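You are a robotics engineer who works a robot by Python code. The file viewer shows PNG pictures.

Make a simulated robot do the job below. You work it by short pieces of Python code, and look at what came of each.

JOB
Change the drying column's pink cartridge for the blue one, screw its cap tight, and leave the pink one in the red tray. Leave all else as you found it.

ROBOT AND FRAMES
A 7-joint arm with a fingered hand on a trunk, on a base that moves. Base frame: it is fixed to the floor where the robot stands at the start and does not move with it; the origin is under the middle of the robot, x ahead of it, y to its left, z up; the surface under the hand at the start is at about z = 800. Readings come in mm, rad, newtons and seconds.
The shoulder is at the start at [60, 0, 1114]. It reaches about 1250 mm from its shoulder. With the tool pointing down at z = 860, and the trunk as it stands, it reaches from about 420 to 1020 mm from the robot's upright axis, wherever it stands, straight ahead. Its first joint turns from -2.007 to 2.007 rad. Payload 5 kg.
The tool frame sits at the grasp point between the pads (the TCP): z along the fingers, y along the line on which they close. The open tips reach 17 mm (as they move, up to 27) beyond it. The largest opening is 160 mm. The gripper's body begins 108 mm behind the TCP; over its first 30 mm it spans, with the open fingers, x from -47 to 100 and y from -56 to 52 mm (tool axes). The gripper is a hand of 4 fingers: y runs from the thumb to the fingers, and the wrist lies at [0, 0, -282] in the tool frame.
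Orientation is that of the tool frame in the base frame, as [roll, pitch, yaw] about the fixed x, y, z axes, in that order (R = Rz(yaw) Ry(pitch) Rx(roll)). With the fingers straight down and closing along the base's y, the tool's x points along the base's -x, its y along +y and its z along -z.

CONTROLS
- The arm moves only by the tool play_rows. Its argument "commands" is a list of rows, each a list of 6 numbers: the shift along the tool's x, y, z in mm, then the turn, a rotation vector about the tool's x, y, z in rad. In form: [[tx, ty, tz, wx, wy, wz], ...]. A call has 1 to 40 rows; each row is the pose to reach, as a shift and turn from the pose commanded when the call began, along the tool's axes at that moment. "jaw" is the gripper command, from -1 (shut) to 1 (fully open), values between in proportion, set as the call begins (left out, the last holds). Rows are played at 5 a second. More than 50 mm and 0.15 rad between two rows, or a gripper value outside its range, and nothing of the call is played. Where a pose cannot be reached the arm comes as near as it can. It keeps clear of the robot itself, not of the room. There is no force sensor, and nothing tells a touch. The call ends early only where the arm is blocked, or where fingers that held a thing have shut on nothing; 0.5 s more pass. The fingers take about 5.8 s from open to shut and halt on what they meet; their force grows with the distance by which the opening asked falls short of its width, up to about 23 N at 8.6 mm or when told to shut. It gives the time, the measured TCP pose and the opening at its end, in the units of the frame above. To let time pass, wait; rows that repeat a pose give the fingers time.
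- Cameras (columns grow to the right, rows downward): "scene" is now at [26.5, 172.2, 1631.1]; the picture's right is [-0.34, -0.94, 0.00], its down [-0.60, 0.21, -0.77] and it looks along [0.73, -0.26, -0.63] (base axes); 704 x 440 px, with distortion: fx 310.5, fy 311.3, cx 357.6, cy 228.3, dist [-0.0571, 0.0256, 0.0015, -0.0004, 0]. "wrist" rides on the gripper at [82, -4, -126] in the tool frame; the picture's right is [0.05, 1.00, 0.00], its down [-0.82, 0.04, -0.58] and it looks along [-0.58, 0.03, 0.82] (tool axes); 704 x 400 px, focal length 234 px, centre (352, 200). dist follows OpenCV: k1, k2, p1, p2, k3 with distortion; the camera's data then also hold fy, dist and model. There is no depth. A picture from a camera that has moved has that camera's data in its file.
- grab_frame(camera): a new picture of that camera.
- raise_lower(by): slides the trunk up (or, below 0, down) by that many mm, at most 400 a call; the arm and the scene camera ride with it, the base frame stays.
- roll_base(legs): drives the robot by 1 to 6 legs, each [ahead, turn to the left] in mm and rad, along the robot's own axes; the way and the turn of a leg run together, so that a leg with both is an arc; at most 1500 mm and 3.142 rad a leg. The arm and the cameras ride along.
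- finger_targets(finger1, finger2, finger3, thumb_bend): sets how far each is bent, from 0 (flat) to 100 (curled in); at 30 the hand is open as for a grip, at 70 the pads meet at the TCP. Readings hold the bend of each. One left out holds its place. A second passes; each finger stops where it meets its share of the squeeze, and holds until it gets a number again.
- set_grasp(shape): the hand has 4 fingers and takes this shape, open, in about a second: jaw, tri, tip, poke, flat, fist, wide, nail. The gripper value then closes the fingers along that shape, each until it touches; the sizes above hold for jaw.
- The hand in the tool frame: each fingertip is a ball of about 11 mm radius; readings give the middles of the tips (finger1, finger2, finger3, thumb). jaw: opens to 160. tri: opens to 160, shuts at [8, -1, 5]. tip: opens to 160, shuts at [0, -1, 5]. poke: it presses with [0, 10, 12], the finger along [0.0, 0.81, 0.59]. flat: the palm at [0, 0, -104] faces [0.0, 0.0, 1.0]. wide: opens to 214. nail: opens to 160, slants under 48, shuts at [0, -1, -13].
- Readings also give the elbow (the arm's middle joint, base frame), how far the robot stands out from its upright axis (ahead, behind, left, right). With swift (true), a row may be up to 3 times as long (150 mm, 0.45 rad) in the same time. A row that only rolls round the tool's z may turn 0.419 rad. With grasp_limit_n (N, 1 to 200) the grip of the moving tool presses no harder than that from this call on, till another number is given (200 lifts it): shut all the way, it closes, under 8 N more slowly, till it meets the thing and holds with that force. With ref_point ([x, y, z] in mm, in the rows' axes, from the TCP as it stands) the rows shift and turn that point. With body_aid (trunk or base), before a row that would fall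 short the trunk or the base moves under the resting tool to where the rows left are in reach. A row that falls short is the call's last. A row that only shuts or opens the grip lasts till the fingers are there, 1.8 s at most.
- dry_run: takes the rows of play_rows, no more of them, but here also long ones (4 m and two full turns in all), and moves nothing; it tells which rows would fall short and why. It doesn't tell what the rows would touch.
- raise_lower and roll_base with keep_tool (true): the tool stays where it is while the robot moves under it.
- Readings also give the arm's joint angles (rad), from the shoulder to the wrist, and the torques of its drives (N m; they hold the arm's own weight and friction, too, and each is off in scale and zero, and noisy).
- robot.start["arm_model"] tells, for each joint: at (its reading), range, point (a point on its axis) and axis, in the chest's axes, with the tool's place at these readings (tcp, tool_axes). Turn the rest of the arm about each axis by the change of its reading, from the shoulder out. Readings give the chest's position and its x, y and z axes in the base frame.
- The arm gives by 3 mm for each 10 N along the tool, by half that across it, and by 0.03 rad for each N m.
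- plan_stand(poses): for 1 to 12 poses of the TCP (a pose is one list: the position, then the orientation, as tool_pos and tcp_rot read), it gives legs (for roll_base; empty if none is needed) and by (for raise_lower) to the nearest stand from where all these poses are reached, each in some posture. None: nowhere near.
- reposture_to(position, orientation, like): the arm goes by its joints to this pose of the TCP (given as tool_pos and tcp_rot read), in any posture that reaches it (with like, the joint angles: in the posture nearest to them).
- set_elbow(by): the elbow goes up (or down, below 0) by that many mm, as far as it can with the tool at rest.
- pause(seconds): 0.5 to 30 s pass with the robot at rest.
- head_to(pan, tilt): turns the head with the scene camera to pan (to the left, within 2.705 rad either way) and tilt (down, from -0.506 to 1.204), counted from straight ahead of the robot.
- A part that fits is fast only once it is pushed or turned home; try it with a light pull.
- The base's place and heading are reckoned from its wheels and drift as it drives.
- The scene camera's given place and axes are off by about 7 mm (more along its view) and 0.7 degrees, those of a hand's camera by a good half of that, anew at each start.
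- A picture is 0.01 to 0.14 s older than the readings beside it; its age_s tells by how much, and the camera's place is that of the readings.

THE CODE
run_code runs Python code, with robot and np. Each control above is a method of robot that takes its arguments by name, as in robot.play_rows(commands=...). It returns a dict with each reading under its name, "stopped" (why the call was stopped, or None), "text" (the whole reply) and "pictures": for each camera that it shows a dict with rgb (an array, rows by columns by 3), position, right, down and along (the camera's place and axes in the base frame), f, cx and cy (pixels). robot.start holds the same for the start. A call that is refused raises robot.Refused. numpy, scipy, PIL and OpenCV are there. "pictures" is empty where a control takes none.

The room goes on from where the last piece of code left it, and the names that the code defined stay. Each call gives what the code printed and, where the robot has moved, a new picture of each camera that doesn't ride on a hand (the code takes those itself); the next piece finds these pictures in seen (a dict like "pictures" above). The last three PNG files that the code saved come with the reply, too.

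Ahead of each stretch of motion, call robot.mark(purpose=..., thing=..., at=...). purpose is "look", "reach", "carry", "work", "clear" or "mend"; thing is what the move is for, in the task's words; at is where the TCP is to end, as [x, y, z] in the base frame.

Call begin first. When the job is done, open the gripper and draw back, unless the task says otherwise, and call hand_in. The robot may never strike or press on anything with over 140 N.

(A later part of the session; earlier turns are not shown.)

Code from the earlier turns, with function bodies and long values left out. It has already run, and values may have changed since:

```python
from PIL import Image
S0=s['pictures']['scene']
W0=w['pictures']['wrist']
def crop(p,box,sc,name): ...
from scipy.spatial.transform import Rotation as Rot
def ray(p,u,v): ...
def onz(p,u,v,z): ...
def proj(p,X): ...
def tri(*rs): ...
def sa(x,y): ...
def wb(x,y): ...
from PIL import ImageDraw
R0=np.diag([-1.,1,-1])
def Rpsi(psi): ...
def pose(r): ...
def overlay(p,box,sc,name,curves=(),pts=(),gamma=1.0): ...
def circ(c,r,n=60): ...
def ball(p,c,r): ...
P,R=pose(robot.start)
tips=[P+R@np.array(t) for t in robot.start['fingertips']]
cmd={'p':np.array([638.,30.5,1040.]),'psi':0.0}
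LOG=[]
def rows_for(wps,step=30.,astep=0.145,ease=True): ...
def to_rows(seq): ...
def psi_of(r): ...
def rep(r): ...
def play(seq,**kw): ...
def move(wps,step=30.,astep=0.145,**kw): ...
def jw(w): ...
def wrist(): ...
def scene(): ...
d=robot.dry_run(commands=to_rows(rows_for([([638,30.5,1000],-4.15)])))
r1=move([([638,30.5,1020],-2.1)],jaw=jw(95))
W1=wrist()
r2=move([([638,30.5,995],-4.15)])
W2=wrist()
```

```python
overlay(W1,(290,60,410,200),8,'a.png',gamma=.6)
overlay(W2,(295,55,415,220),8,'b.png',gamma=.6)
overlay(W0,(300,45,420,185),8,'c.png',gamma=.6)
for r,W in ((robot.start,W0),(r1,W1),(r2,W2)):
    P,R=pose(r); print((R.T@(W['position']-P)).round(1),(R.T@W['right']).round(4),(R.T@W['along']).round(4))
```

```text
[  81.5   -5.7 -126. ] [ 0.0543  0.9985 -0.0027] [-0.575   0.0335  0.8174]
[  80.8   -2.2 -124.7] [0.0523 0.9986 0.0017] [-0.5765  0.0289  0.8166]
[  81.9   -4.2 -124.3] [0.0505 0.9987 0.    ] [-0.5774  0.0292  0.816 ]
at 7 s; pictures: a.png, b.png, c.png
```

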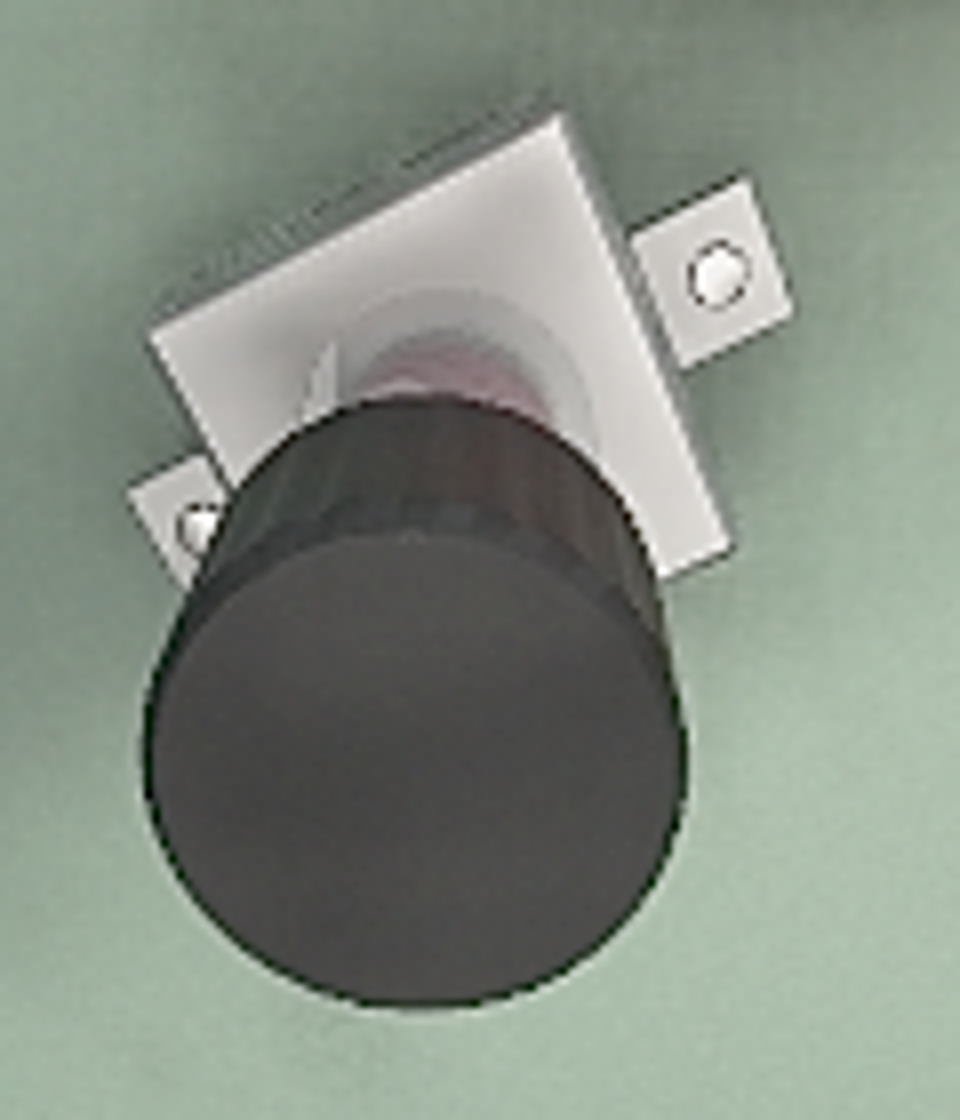

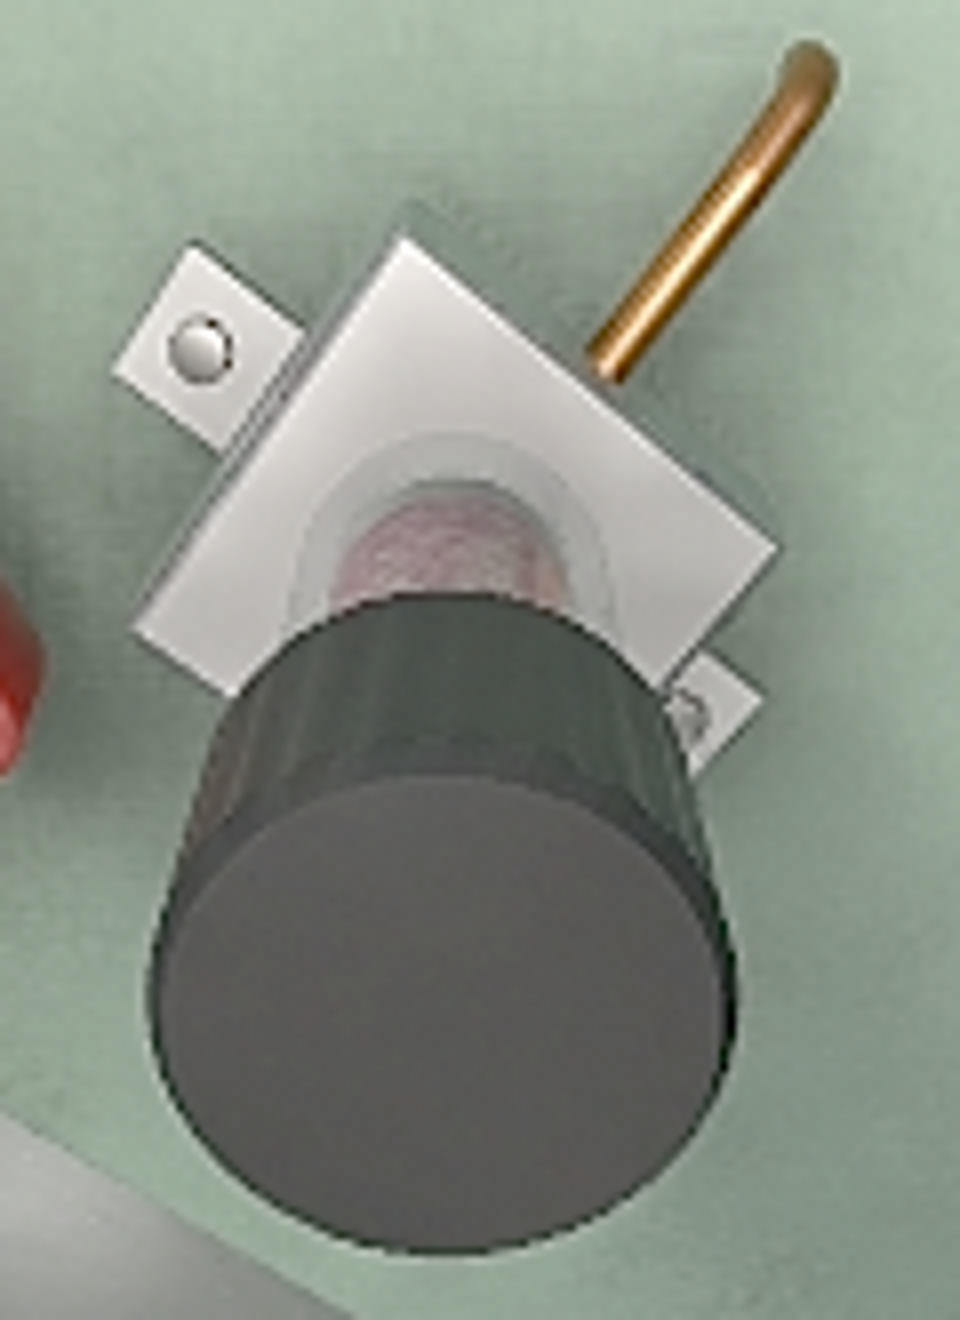

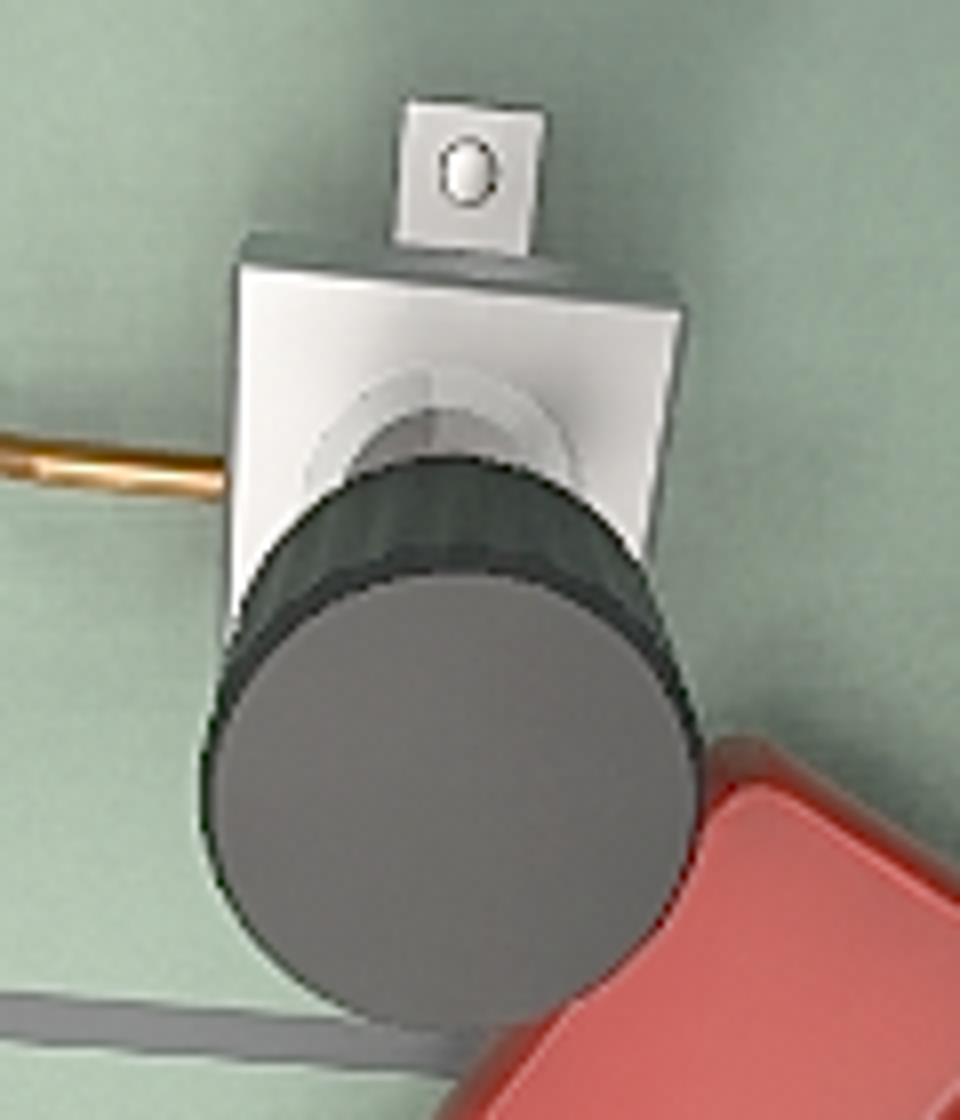

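```python
from scipy.optimize import least_squares
def cp(ox,oy,sc): return lambda x,y:(ox+x/sc-.5,oy+y/sc-.5)
c0=cp(300,45,8);c1=cp(290,60,8);c2=cp(295,55,8);cs=cp(310,255,14);cs2=cp(385,245,10)
def fix(p,x):
    M=np.stack([p['right'],p['down'],p['along']],1); q=dict(p)
    q['position']=p['position']+M@x[:3]; M2=M@Rot.from_rotvec(x[3:6]).as_matrix()
    q['right'],q['down'],q['along']=M2.T; return q
cams={'0':W0,'1':W1,'2':W2,'s':S0}
obs={'A':{'0':c0(681,314),'1':c1(150,337),'s':cs(257,815)},'B':{'0':c0(240,263),'2':c2(779,547),'s':cs(576,722)},
'C':{'1':c1(733,546),'2':c2(402,234),'s':cs(478,485)},'D':{'1':c1(558,115),'2':c2(134,629),'s':cs(178,562)},
'T1':{'0':c0(407,102),'2':c2(764,700)},'T2':{'0':c0(544,114),'1':c1(128,491)},'T3':{'1':c1(748,179),'2':c2(112,371)},'T4':{'1':c1(795,312),'2':c2(193,243)},
'bench':{'1':wb(275,169),'2':wb(803,510),'s':sa(276,1048)},
'rack':{'0':wb(413,237),'1':wb(837,428),'s':sa(817,358)},
'blue':{'1':wb(551,561),'2':wb(1240,316),'s':cs2(232,735)},
'green':{'0':wb(202,243),'1':wb(849,577),'s':cs2(256,120)},
'plug':{'0':wb(490,443),'1':wb(1079,322)},'plug2':{'0':wb(503,515),'1':wb(1235,271)}}
rim={'0':[c0(*q) for q in [(455,574),(213,795),(695,795),(450,1033),(290,628),(620,632),(280,960)]],
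'1':[c1(*q) for q in [(415,532),(152,760),(680,770),(420,1008),(240,587),(590,590),(225,935),(610,935)]],
'2':[c2(*q) for q in [(445,775),(160,1000),(725,1005),(445,1254),(260,828),(630,830),(235,1175),(655,1175)]]}
free=['bench','rack','blue','green','plug','plug2']
def model(x):
    cx,cy,a,yaw,zb,tl,tw,zt,zc,rc=x[12:22]; Rz=Rot.from_euler('z',yaw).as_matrix()
    L={'A':(-a,a,zb),'B':(-a,-a,zb),'C':(a,-a,zb),'D':(a,a,zb),'T1':(-tl,-tw,zt),'T2':(-tl,tw,zt),'T3':(tl,tw,zt),'T4':(tl,-tw,zt)}
    Pn={k:Rz@np.array(v)+[cx,cy,0] for k,v in L.items()}
    for i,k in enumerate(free): Pn[k]=x[22+3*i:25+3*i]
    return Pn
def res(x):
    C={k:fix(p,x[6:12] if k=='s' else x[:6]) for k,p in cams.items()}; Pn=model(x); out=[]
    for k,o in obs.items():
        for c,uv in o.items(): out+=list((proj(C[c],Pn[k])[0]-uv)/(0.6 if k in free else 0.3))
    for c,l in rim.items():
        for uv in l: out.append((np.linalg.norm(onz(C[c],*uv,x[20])[:2]-x[12:14])-x[21])/0.5)
    out+=list(x[:3]/3)+list(x[3:6]/0.006)+list(x[6:9]/6)+list(x[9:12]/0.012)
    return np.array(out)
x0=np.r_[np.zeros(12),638,33,35,0,825,60,10,803,962,28,np.concatenate([tri(*[ray(cams[c],*uv) for c,uv in obs[k].items()])[0] for k in free])]
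f=least_squares(res,x0,x_scale='jac'); X=f.x; sd=np.sqrt(np.diag(np.linalg.inv(f.jac.T@f.jac)))
np.set_printoptions(suppress=True,precision=3,linewidth=150)
print(np.sqrt(np.mean(f.fun**2)));print(X[:12],sd[:12]);print(X[12:22],sd[12:22]);print({k:v.round(1) for k,v in model(X).items()});print(f.fun.round(1))
```

```text
0.7956031151763135
[ 1.131 -3.969 -3.482  0.003  0.003 -0.002 -0.916  0.502  4.85  -0.003 -0.005  0.019] [0.531 1.926 2.341 0.002 0.003 0.004 4.801 4.856 5.326 0.005 0.005 0.006]
[633.823  35.909  35.756  -0.033 829.28   59.173  11.43  804.836 962.879  27.44 ] [0.103 0.111 0.301 0.006 4.256 0.512 0.165 4.425 3.489 0.257]
{'A': array([599.3,  72.8, 829.3]), 'B': array([596.9,   1.4, 829.3]), 'C': array([668.4,  -1. , 829.3]), 'D': array([670.7,  70.5, 829.3]), 'T1': array([574.3,  26.4, 804.8]), 'T2': array([575.1,  49.3, 804.8]), 'T3': array([693.3,  45.4, 804.8]), 'T4': array([692.6,  22.5, 804.8]), 'bench': array([399.9, 192.8, 798.7]), 'rack': array([ 665.8, -189.3,  801.6]), 'blue': array([ 438.5, -108.4,  923.9]), 'green': array([ 634.2, -218.2,  931. ]), 'plug': array([ 870.6, -173.5,  801. ]), 'plug2': array([ 972.4, -177.7,  805.4])}
[ 0.9 -1.8 -1.6 -1.1  0.1 -0.9  1.8  1.4 -0.7 -1.  -1.6  0.3 -0.1  1.2  0.1 -0.5  0.1 -0.1 -0.1  0.6  0.1  0.5  0.7  0.6  0.2 -0.3 -0.9 -1.8  0.4
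  0.7 -0.4  1.  -0.5  0.3 -0.4 -0.7  0.1  1.2 -1.6 -0.  -0.3 -0.4  0.4 -0.5  0.5 -0.3  0.3 -0.3  0.6  0.5 -0.3  0.4 -0.1  0.9 -0.5 -0.2  0.4  0.1
  0.3  0.2 -0.1  0.5  0.8  0.3  0.2 -0.2  0.2  0.1  0.5 -0.8  0.4  0.4 -0.7  1.3 -0.9  1.4  1.6 -0.7  1.   0.1  0.3  0.5 -2.5  0.5  1.3 -0.3 -1.2
 -1.6 -0.2  0.3  0.1 -0.9  0.  -0.1  0.7  0.4 -1.3 -1.2  0.6  0.4 -0.3 -0.2  0.1  0.8 -0.2 -0.4  1.6]
at 7 s; pictures: none, as the robot has not moved
```

```python
XW=X[:6].copy(); XS=X[6:12].copy(); COL=np.array([633.8,35.9])
# camera mount as given, for a noise-free tool pose
MC=np.array([[0.0527,0.9986,0.0],[-0.8157,0.043,-0.5768],[-0.5759,0.0304,0.8169]]).T
u_,_,v_=np.linalg.svd(MC); MC=u_@v_; TC=np.array([81.6,-4.3,-125.6])
def toolfromcam(W):
    R=np.stack([W['right'],W['down'],W['along']],1)@MC.T; return W['position']-R@TC,R
for W in (W0,W1,W2): print(toolfromcam(W)[0],toolfromcam(W)[1][:,2])
robot.mark(purpose='reach',thing="drying column's cap",at=[*COL,950])
move([([*COL,978],-4.3),([*COL,950],-4.45)],step=12,jaw=jw(74))
W3=wrist()
r=move([(cmd['p'],cmd['psi'])],jaw=-1); print(r['fingertips'],r['bend'],r.get("joints allow a turn about the tool's z of"))
W4=wrist(); print(toolfromcam(W3)[0],toolfromcam(W4)[0])
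overlay(fix(W3,XW),(200,80,520,320),4,'a.png',[circ([*COL,963],27.5)],gamma=.55)
overlay(fix(W4,XW),(200,80,520,320),4,'b.png',[circ([*COL,963],27.5)],gamma=.55)
```

```text
[ 638.089   30.038 1040.6  ] [-0.     0.001 -1.   ]
[ 639.273   30.19  1017.588] [-0.002  0.004 -1.   ]
[637.712  29.708 993.714] [ 0.003  0.004 -1.   ]
t 8.4 stop None pos [634.3  36.8 949.4] err [ 0.5  0.9 -0.6] psi -4.451/-4.450 zax [ 0.001  0.004 -1.   ] w 73.3 j7 2.704 tq [0.51, -33.28, -1.94, -13.88, 0.24, -0.12, 0.32]
t 12.0 stop None pos [633.2  34.  948.7] err [-0.6 -1.9 -1.3] psi -4.452/-4.450 zax [-0.004  0.002 -1.   ] w 39.1 j7 2.705 tq [-1.2, -33.29, 0.32, -15.64, 1.04, -0.56, 0.2]
[[29.8, 15.6, 8.2], [-0.6, 36.9, 5.6], [-29.4, 22.7, 5.7], [0.0, -37.7, 4.1]] [67.0, 57.0, 64.0, 57.0] [1.047, -6.283]
[633.701  35.87  948.74 ] [633.373  33.81  948.013]
at 12 s; pictures: scene, a.png, b.png
```

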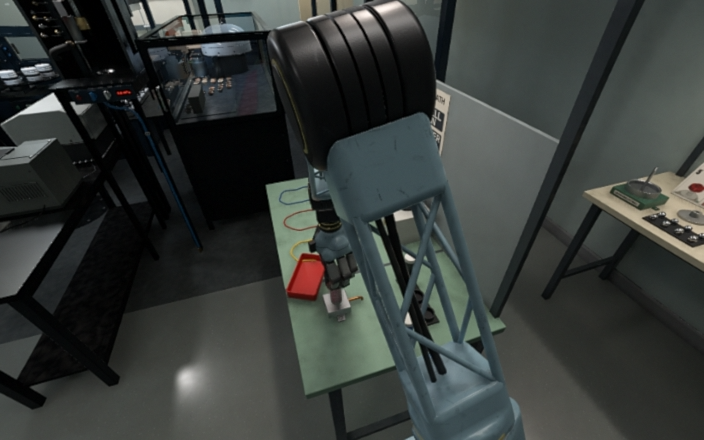

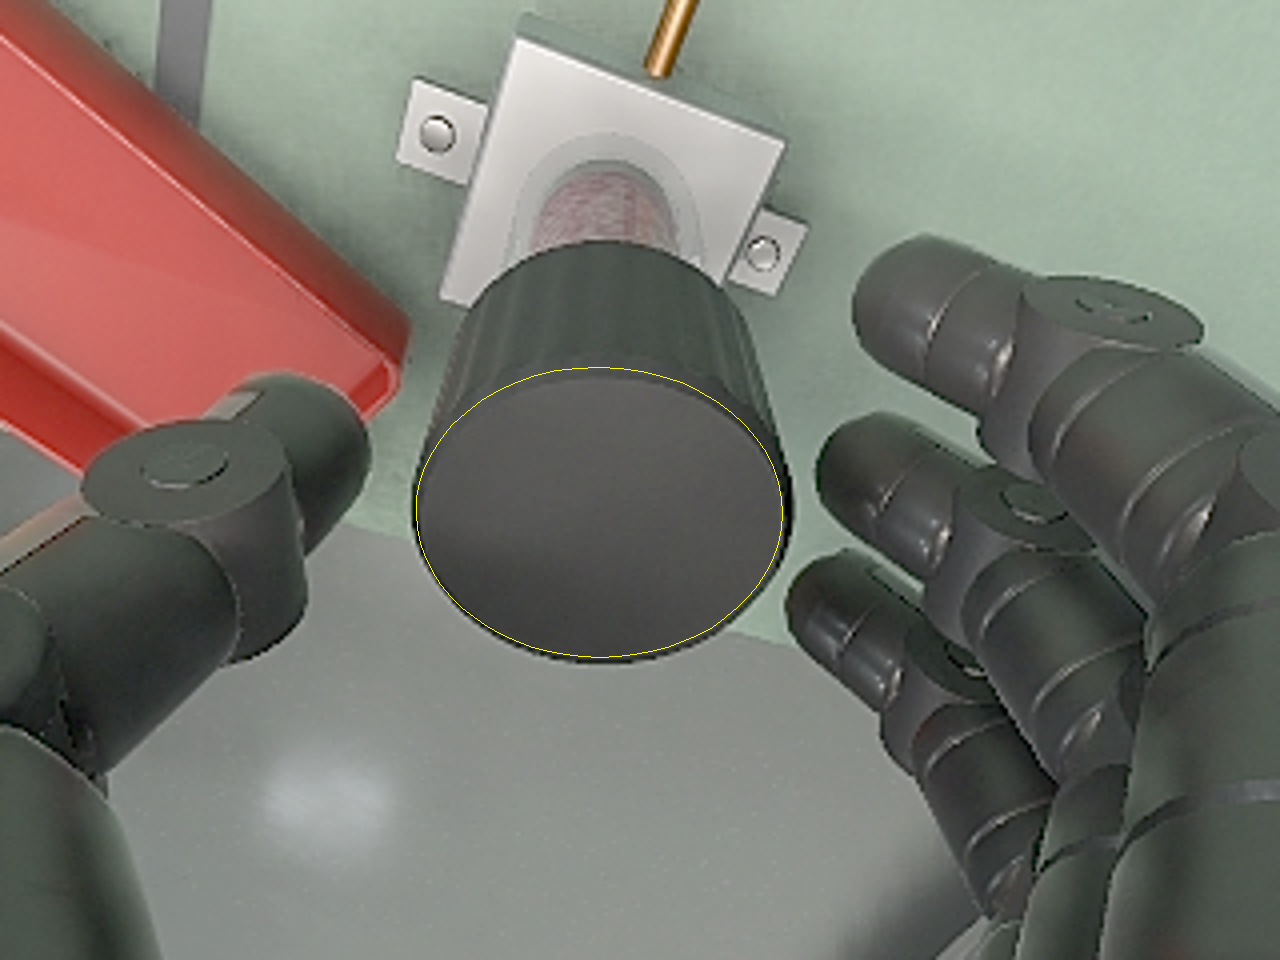

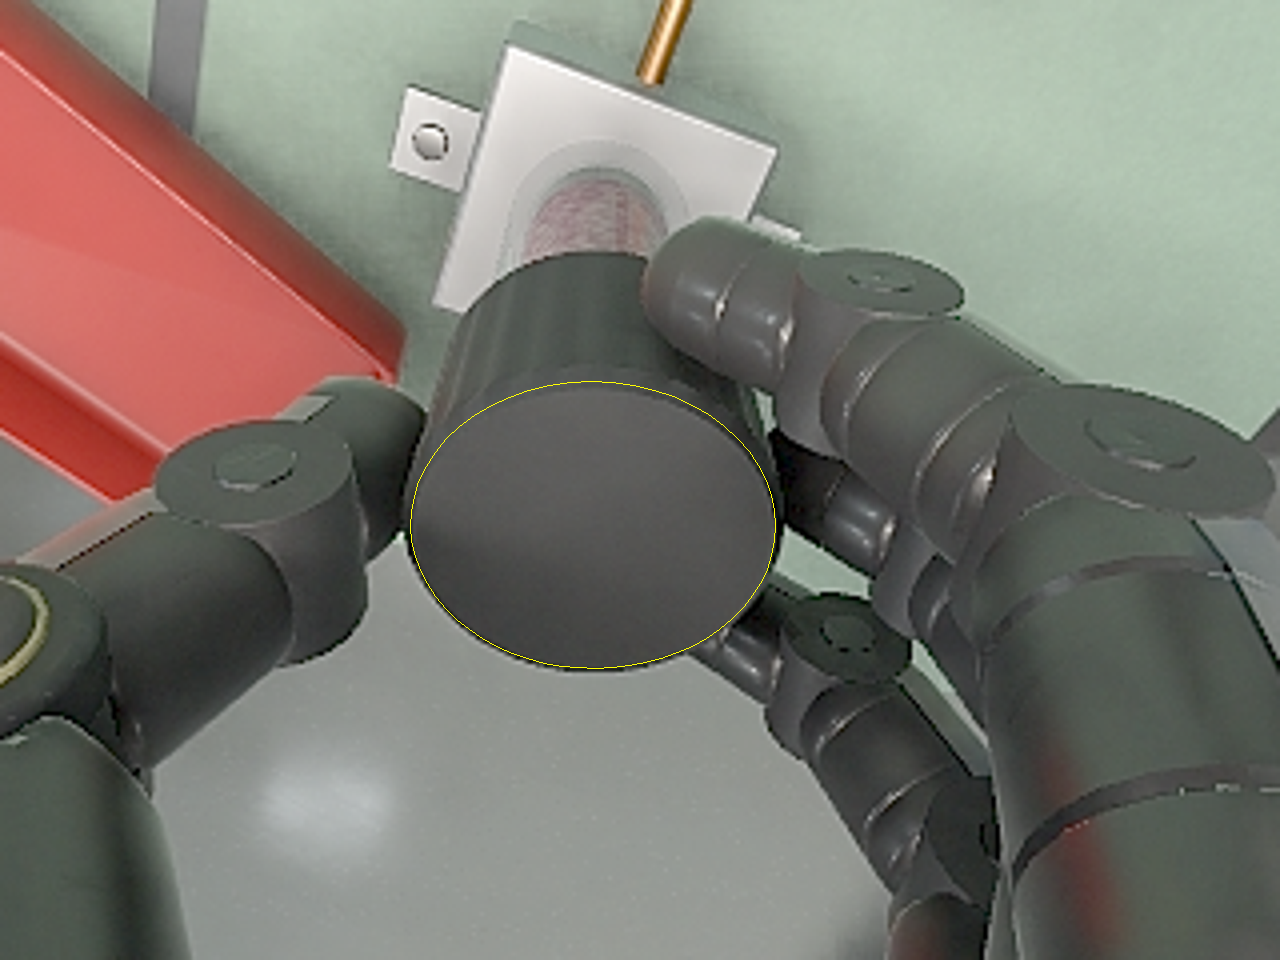

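```python
CAPOFF=np.array([-2.0,-0.3,0])  # cap axis in tool frame
def screwseq(psi1,z1,astep=0.14,off=None):
    off=CAPOFF if off is None else off
    n=int(np.ceil(abs(psi1-cmd['psi'])/astep)); out=[]
    for k in range(1,n+1):
        s=cmd['psi']+(psi1-cmd['psi'])*k/n; z=cmd['p'][2]+(z1-cmd['p'][2])*k/n
        out.append(np.r_[np.r_[COL,z]-Rpsi(s)@off,s])
    return out
robot.mark(purpose='work',thing="drying column's cap",at=[*COL,954])
r=play(screwseq(-3.2,950.5)); print(r['fingertips'],r['bend'])
W5=wrist(); print(toolfromcam(W5)[0])
overlay(W4,(280,120,420,260),7,'a.png',gamma=.45)
overlay(W5,(280,120,420,260),7,'b.png',gamma=.45)
```

```text
t 14.3 stop None pos [634.2  35.3 949.1] err [-1.6 -0.2 -1.4] psi -3.204/-3.200 zax [-0.006 -0.003 -1.   ] w 38.6 j7 1.625 tq [1.86, -34.93, 0.41, -16.43, 0.32, -0.17, 0.43]
[[30.1, 15.5, 7.7], [-0.6, 36.9, 5.6], [-29.4, 22.7, 5.7], [0.0, -37.7, 4.1]] [67.0, 57.0, 64.0, 57.0]
[634.722  35.091 948.425]
at 14 s; pictures: scene, a.png, b.png
```

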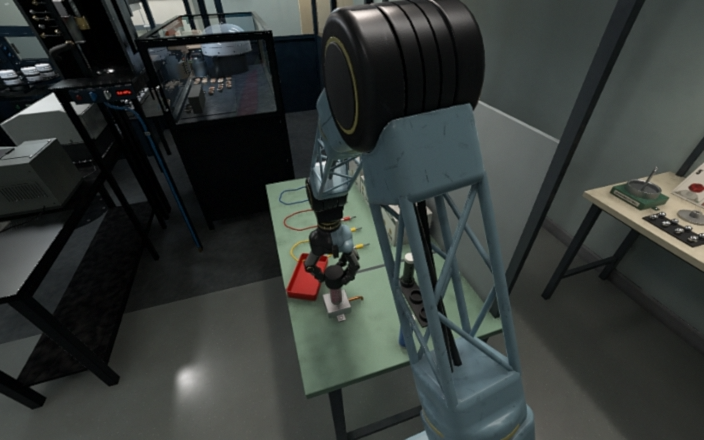

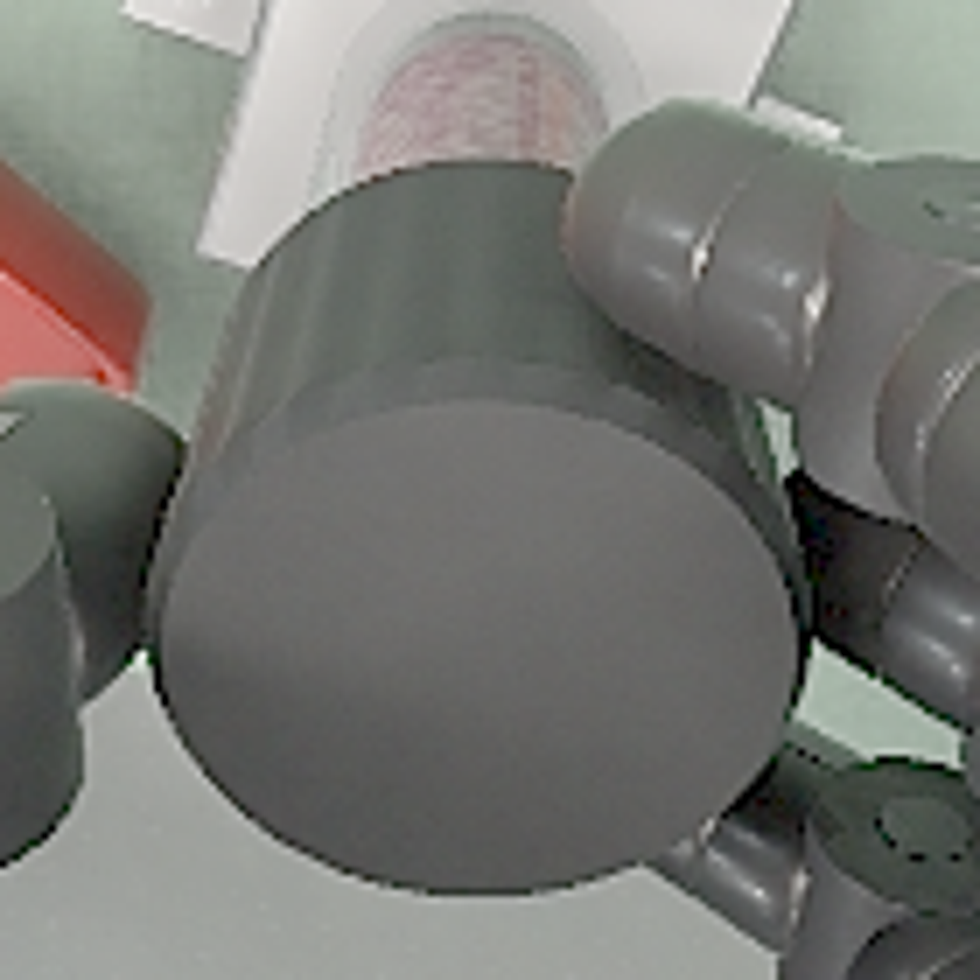

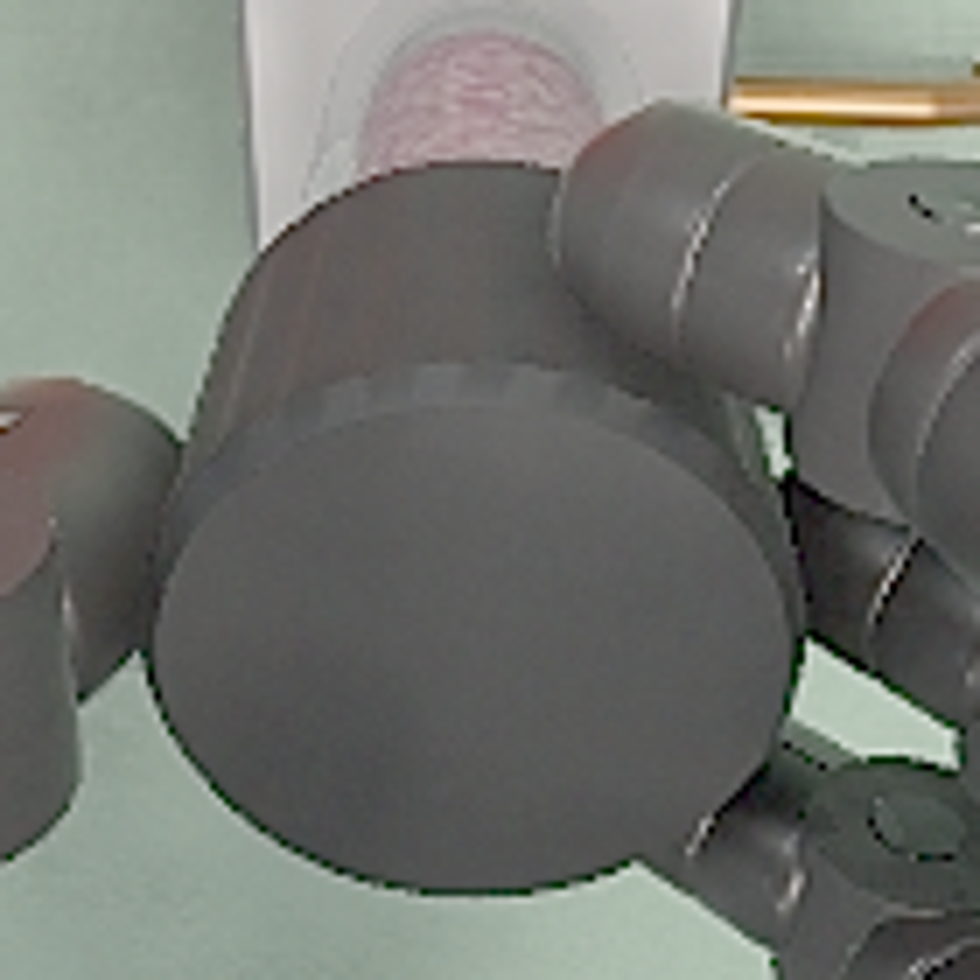

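```python
CAPOFF=np.array([-1.6,-0.3,0])
seq=screwseq(1.85,953.5); print(len(seq)); print(robot.dry_run(commands=to_rows(seq))['text'])
r=play(seq); print(r['text'])
W6=wrist(); print(toolfromcam(W6)[0])
overlay(W6,(200,60,520,300),4,'a.png',gamma=.55)
```

```text
37
every row is in reach
fingertips at the last pose, as now bent (base frame): [[627.0, 1.0, 945.0], [598.0, 24.0, 947.0], [603.0, 57.0, 947.0], [670.0, 45.0, 949.0]]
t 22.1 stop None pos [633.9  33.3 950. ] err [-0.1 -1.  -3.5] psi 1.850/1.850 zax [ 0.001  0.002 -1.   ] w 39.8 j7 -2.693 tq [-0.26, -34.39, 13.79, -15.86, -0.09, -0.32, 0.34]
time: 22.1
tool_pos: [633.9, 33.3, 950.0]
tcp_rot: [-3.14, 0.002, -1.292]
grip_width: 39.8
shape: jaw
bend: [67.0, 57.0, 64.0, 57.0]
fingertips: [[30.1, 15.5, 7.7], [-0.6, 36.9, 5.6], [-30.5, 24.5, 5.6], [0.0, -37.7, 4.1]]
joint angles: [0.756, 0.681, 1.066, 2.016, -0.768, 0.913, -2.693]
joint torques: [-0.26, -34.39, 13.79, -15.86, -0.09, -0.32, 0.34]
elbow: [325.5, -197.6, 1489.4]
joints allow a turn about the tool's z of: [6.283, -0.524]
trunk travel left (down, up): [-469.0, 521.0]
robot x, y, heading: [-3.5, -1.0, -0.003]
stands out: [722.0, 310.0, 350.0, 350.0]
chest position: [-1.3, 0.5, 1113.5]
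chest axes: [[1.0, 0.0, -0.0002], [0.0, 1.0, 0.0003], [0.0002, -0.0003, 1.0]]
head pan, tilt: [-0.346, 0.686]
[633.923  32.891 950.656]
at 22 s; pictures: scene, a.png
```

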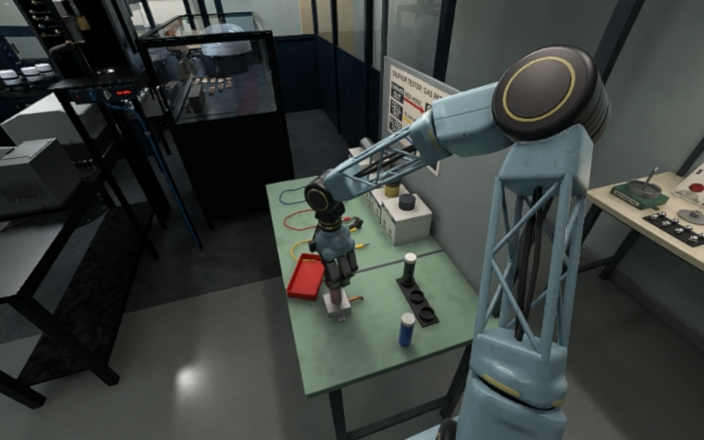

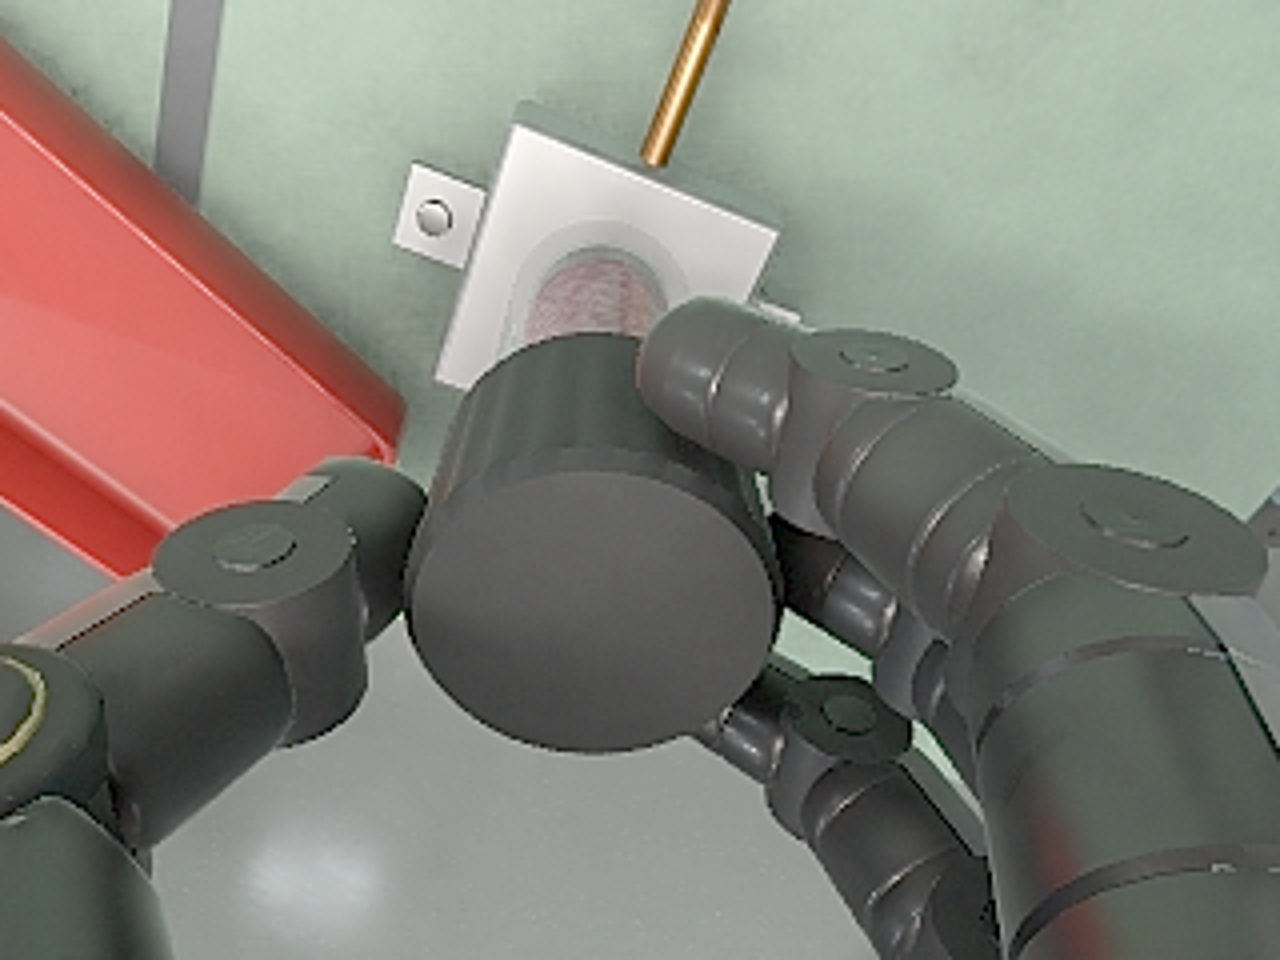

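```python
r=move([(cmd['p']+[0,0,4],cmd['psi'])],step=2); print(r['fingertips'])
W7=wrist(); print(toolfromcam(W7)[0])
overlay(W7,(200,60,520,300),4,'a.png',gamma=.55)
```

```text
t 22.6 stop None pos [633.9  33.3 950.5] err [-0.1 -1.  -7. ] psi 1.850/1.850 zax [-0.002  0.001 -1.   ] w 39.8 j7 -2.695 tq [1.55, -38.28, 16.33, -19.07, -0.09, -0.07, 0.47]
[[30.1, 15.5, 7.7], [-0.6, 36.9, 5.6], [-30.5, 24.5, 5.6], [0.0, -37.7, 4.1]]
[633.919  33.177 951.628]
at 23 s; pictures: scene, a.png
```

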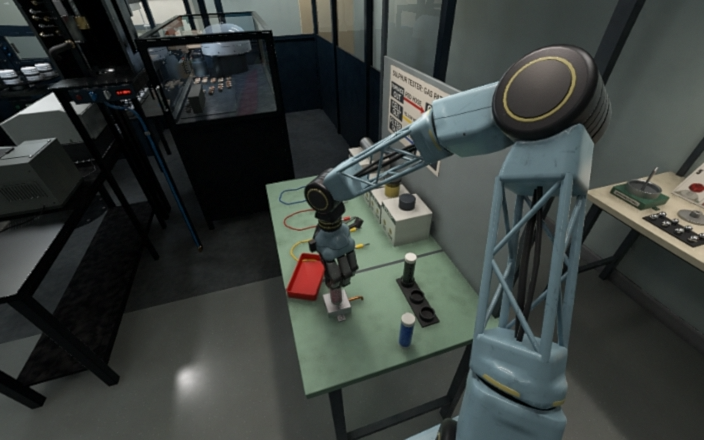

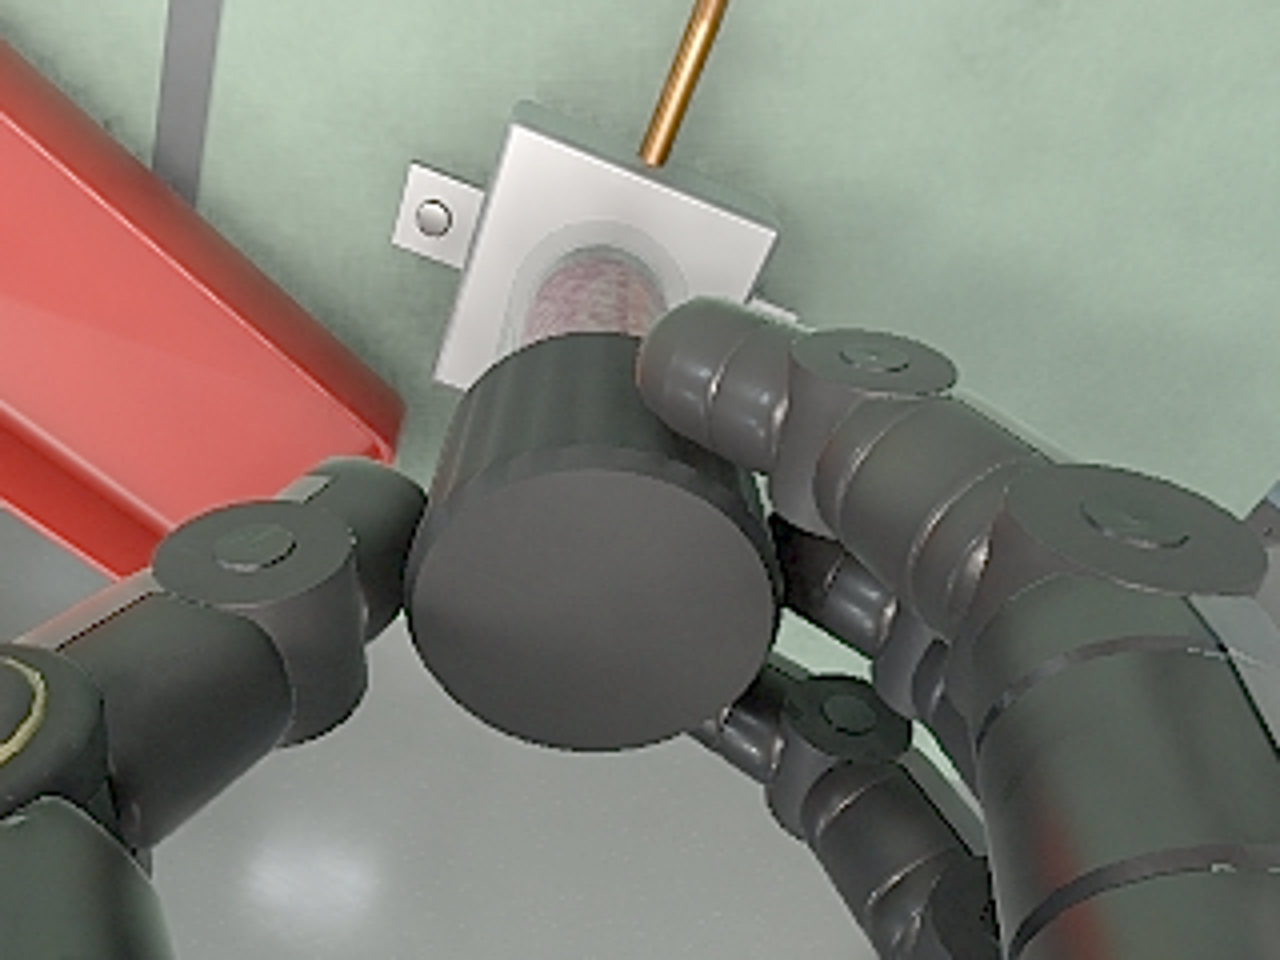

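```python
r=play(screwseq(2.27,956)); print(r['fingertips'],r.get("joints allow a turn about the tool's z of"),r['elbow'])
W8=wrist(); print(toolfromcam(W8)[0])
```

```text
t 23.7 stop None pos [634.4  33.8 951.2] err [-0.2 -0.7 -4.8] psi 2.272/2.270 zax [-0.    -0.005 -1.   ] w 39.4 j7 -3.005 tq [0.96, -36.66, 18.84, -17.66, -0.44, -0.15, 0.27]
[[30.1, 15.5, 7.7], [-0.6, 36.9, 5.6], [-30.5, 24.5, 5.6], [0.0, -37.7, 4.1]] [6.283, -0.175] [335.6, -244.7, 1453.9]
[633.908  35.583 951.902]
at 24 s; pictures: scene
```

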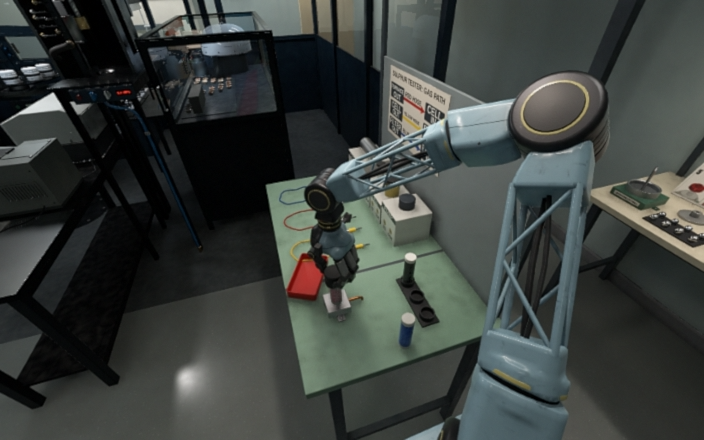

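```python
robot.mark(purpose='work',thing="drying column's cap",at=[*COL,953])
def hold(n=1,**kw): return play([np.r_[cmd['p'],cmd['psi']]]*n,**kw)
q=np.r_[COL-(Rpsi(cmd['psi'])@np.array([-.5,0,0]))[:2],952.5,cmd['psi']]
r=play([q]*5,jaw=jw(70)); print(r['fingertips'])
```

```text
t 25.2 stop None pos [634.   36.3 952.4] err [-0.1  0.8 -0.1] psi 2.272/2.270 zax [ 0.003 -0.001 -1.   ] w 75.5 j7 -2.985 tq [0.18, -32.33, 15.08, -11.48, 0.26, 0.13, 0.33]
[[29.5, 43.3, 6.5], [0.5, 50.8, 6.4], [-30.2, 45.0, 6.1], [-0.3, -51.4, 4.1]]
at 25 s; pictures: scene
```

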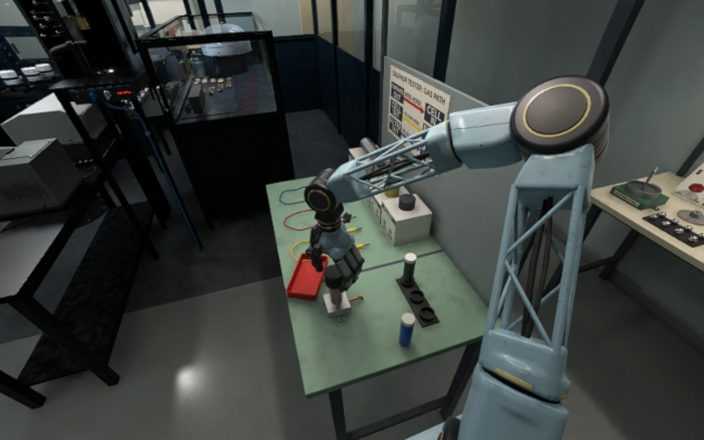

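```python
r=move([(cmd['p'],-3.8)],astep=0.36)
W=wrist(); print(toolfromcam(W)[0])
if not r['stopped']:
    r=hold(1,jaw=-1); print(r['fingertips'])
    W9=wrist(); print(toolfromcam(W9)[0])
    overlay(W9,(200,60,520,300),4,'a.png',gamma=.55)
```

```text
t 29.1 stop None pos [634.1  36.5 952.6] err [-0.   1.   0.1] psi -3.805/-3.800 zax [-0.003 -0.    -1.   ] w 71.1 j7 2.199 tq [1.55, -32.79, -0.58, -15.64, 0.23, -0.03, 0.35]
[634.23   35.45  951.827]
t 31.8 stop None pos [633.6  36.8 951.9] err [-0.5  1.3 -0.6] psi -3.796/-3.800 zax [-0.003 -0.001 -1.   ] w 42.6 j7 2.196 tq [1.06, -34.49, -0.45, -16.07, 0.36, -0.28, 0.34]
[[29.9, 19.9, 5.9], [-0.2, 36.9, 6.4], [-29.4, 23.9, 5.4], [0.0, -37.7, 4.0]]
[633.578  35.502 951.556]
at 32 s; pictures: scene, a.png
```

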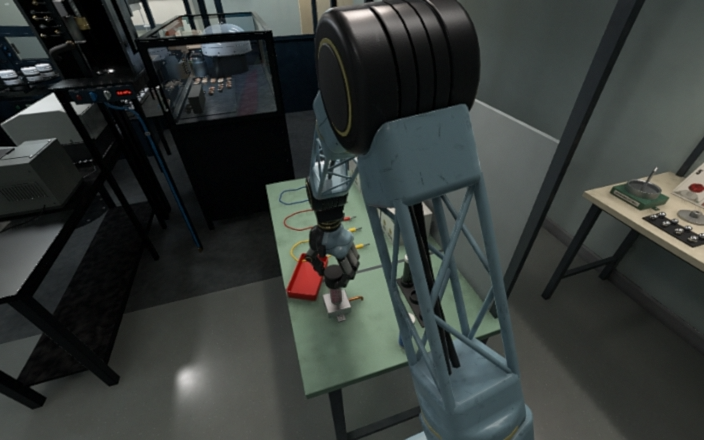

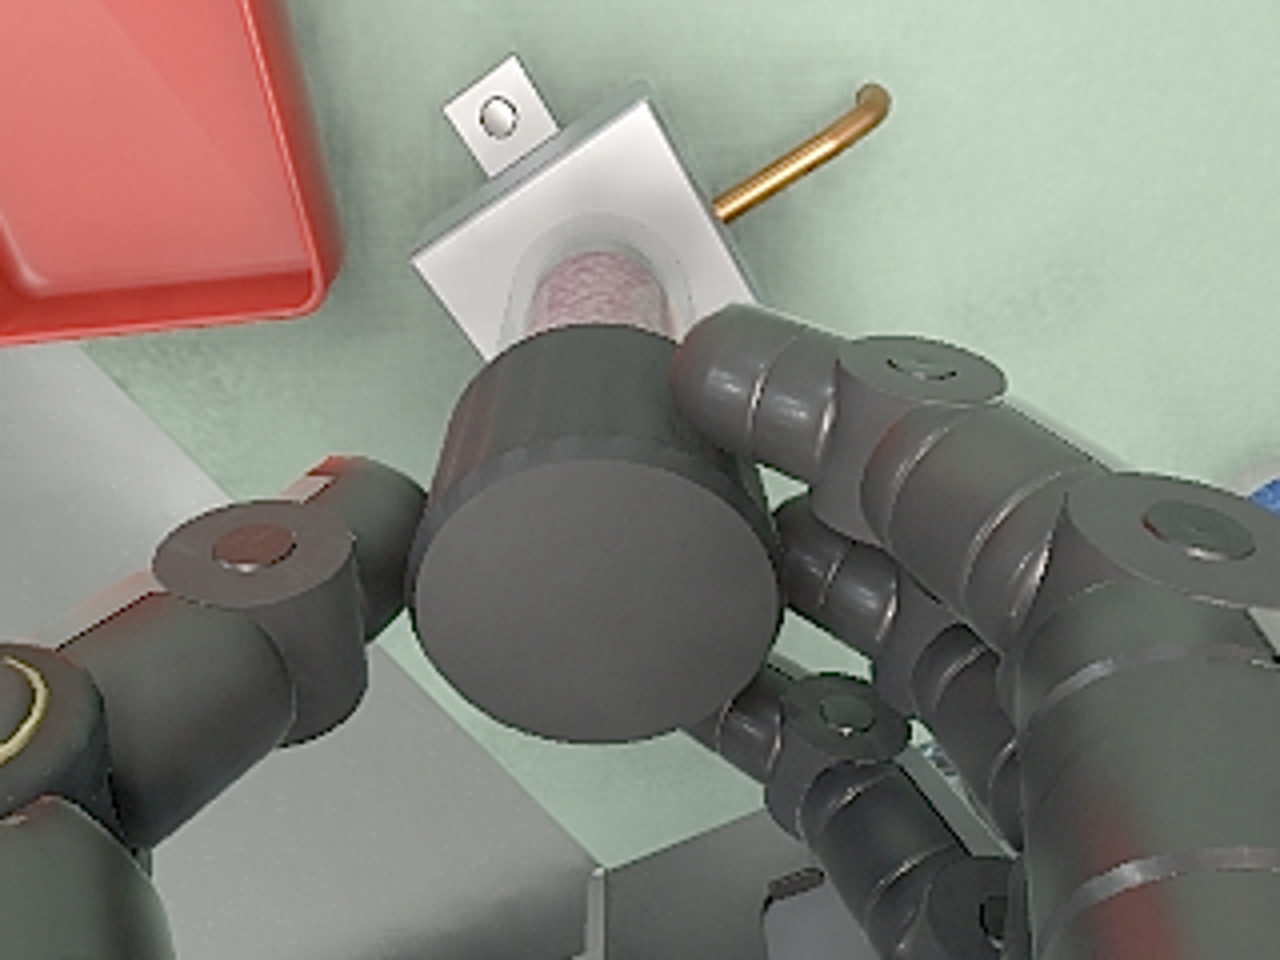

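```python
CAPOFF=np.array([-0.3,0,0])
for s in (-2.3,-0.8,0.7,2.1):
    r=play(screwseq(s,955.5+3*(s+3.8)/6.283))
    W=wrist(); p=toolfromcam(W)[0]; print(p,'lag',cmd['p'][2]-p[2])
    if r['stopped'] or cmd['p'][2]-p[2]<1.8: break
W10=W
overlay(W10,(200,60,520,300),4,'a.png',gamma=.55)
```

```text
t 34.4 stop None pos [633.1  37.5 952.7] err [-0.9  1.4 -3.5] psi -2.295/-2.300 zax [ 0.003 -0.002 -1.   ] w 41.9 j7 0.901 tq [3.23, -40.31, 0.55, -18.26, -0.65, -0.22, 0.41]
[632.587  36.903 952.613] lag 3.6028339879774194
t 36.9 stop None pos [631.9  37.2 953.6] err [-1.7  1.1 -3.3] psi -0.802/-0.800 zax [ 0.003  0.007 -1.   ] w 41.7 j7 -0.407 tq [3.94, -36.79, 3.65, -21.07, -1.02, -0.35, 0.62]
[632.669  35.292 953.629] lag 3.303487700055939
t 39.4 stop None pos [633.   35.  954.1] err [-0.6 -0.7 -3.5] psi 0.706/0.700 zax [-0.003  0.007 -1.   ] w 41.4 j7 -1.677 tq [-0.2, -36.69, 12.05, -21.84, -0.52, -1.3, 0.35]
[631.975  34.545 953.001] lag 4.64793190991395
t 41.7 stop None pos [633.7  35.4 956. ] err [-0.3 -0.2 -2.3] psi 2.097/2.100 zax [-0.002 -0.001 -1.   ] w 41.2 j7 -2.848 tq [0.44, -35.88, 16.41, -18.21, -0.38, -0.21, 0.57]
[633.78   35.627 955.128] lag 3.1887069747789383
at 42 s; pictures: scene, a.png
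```

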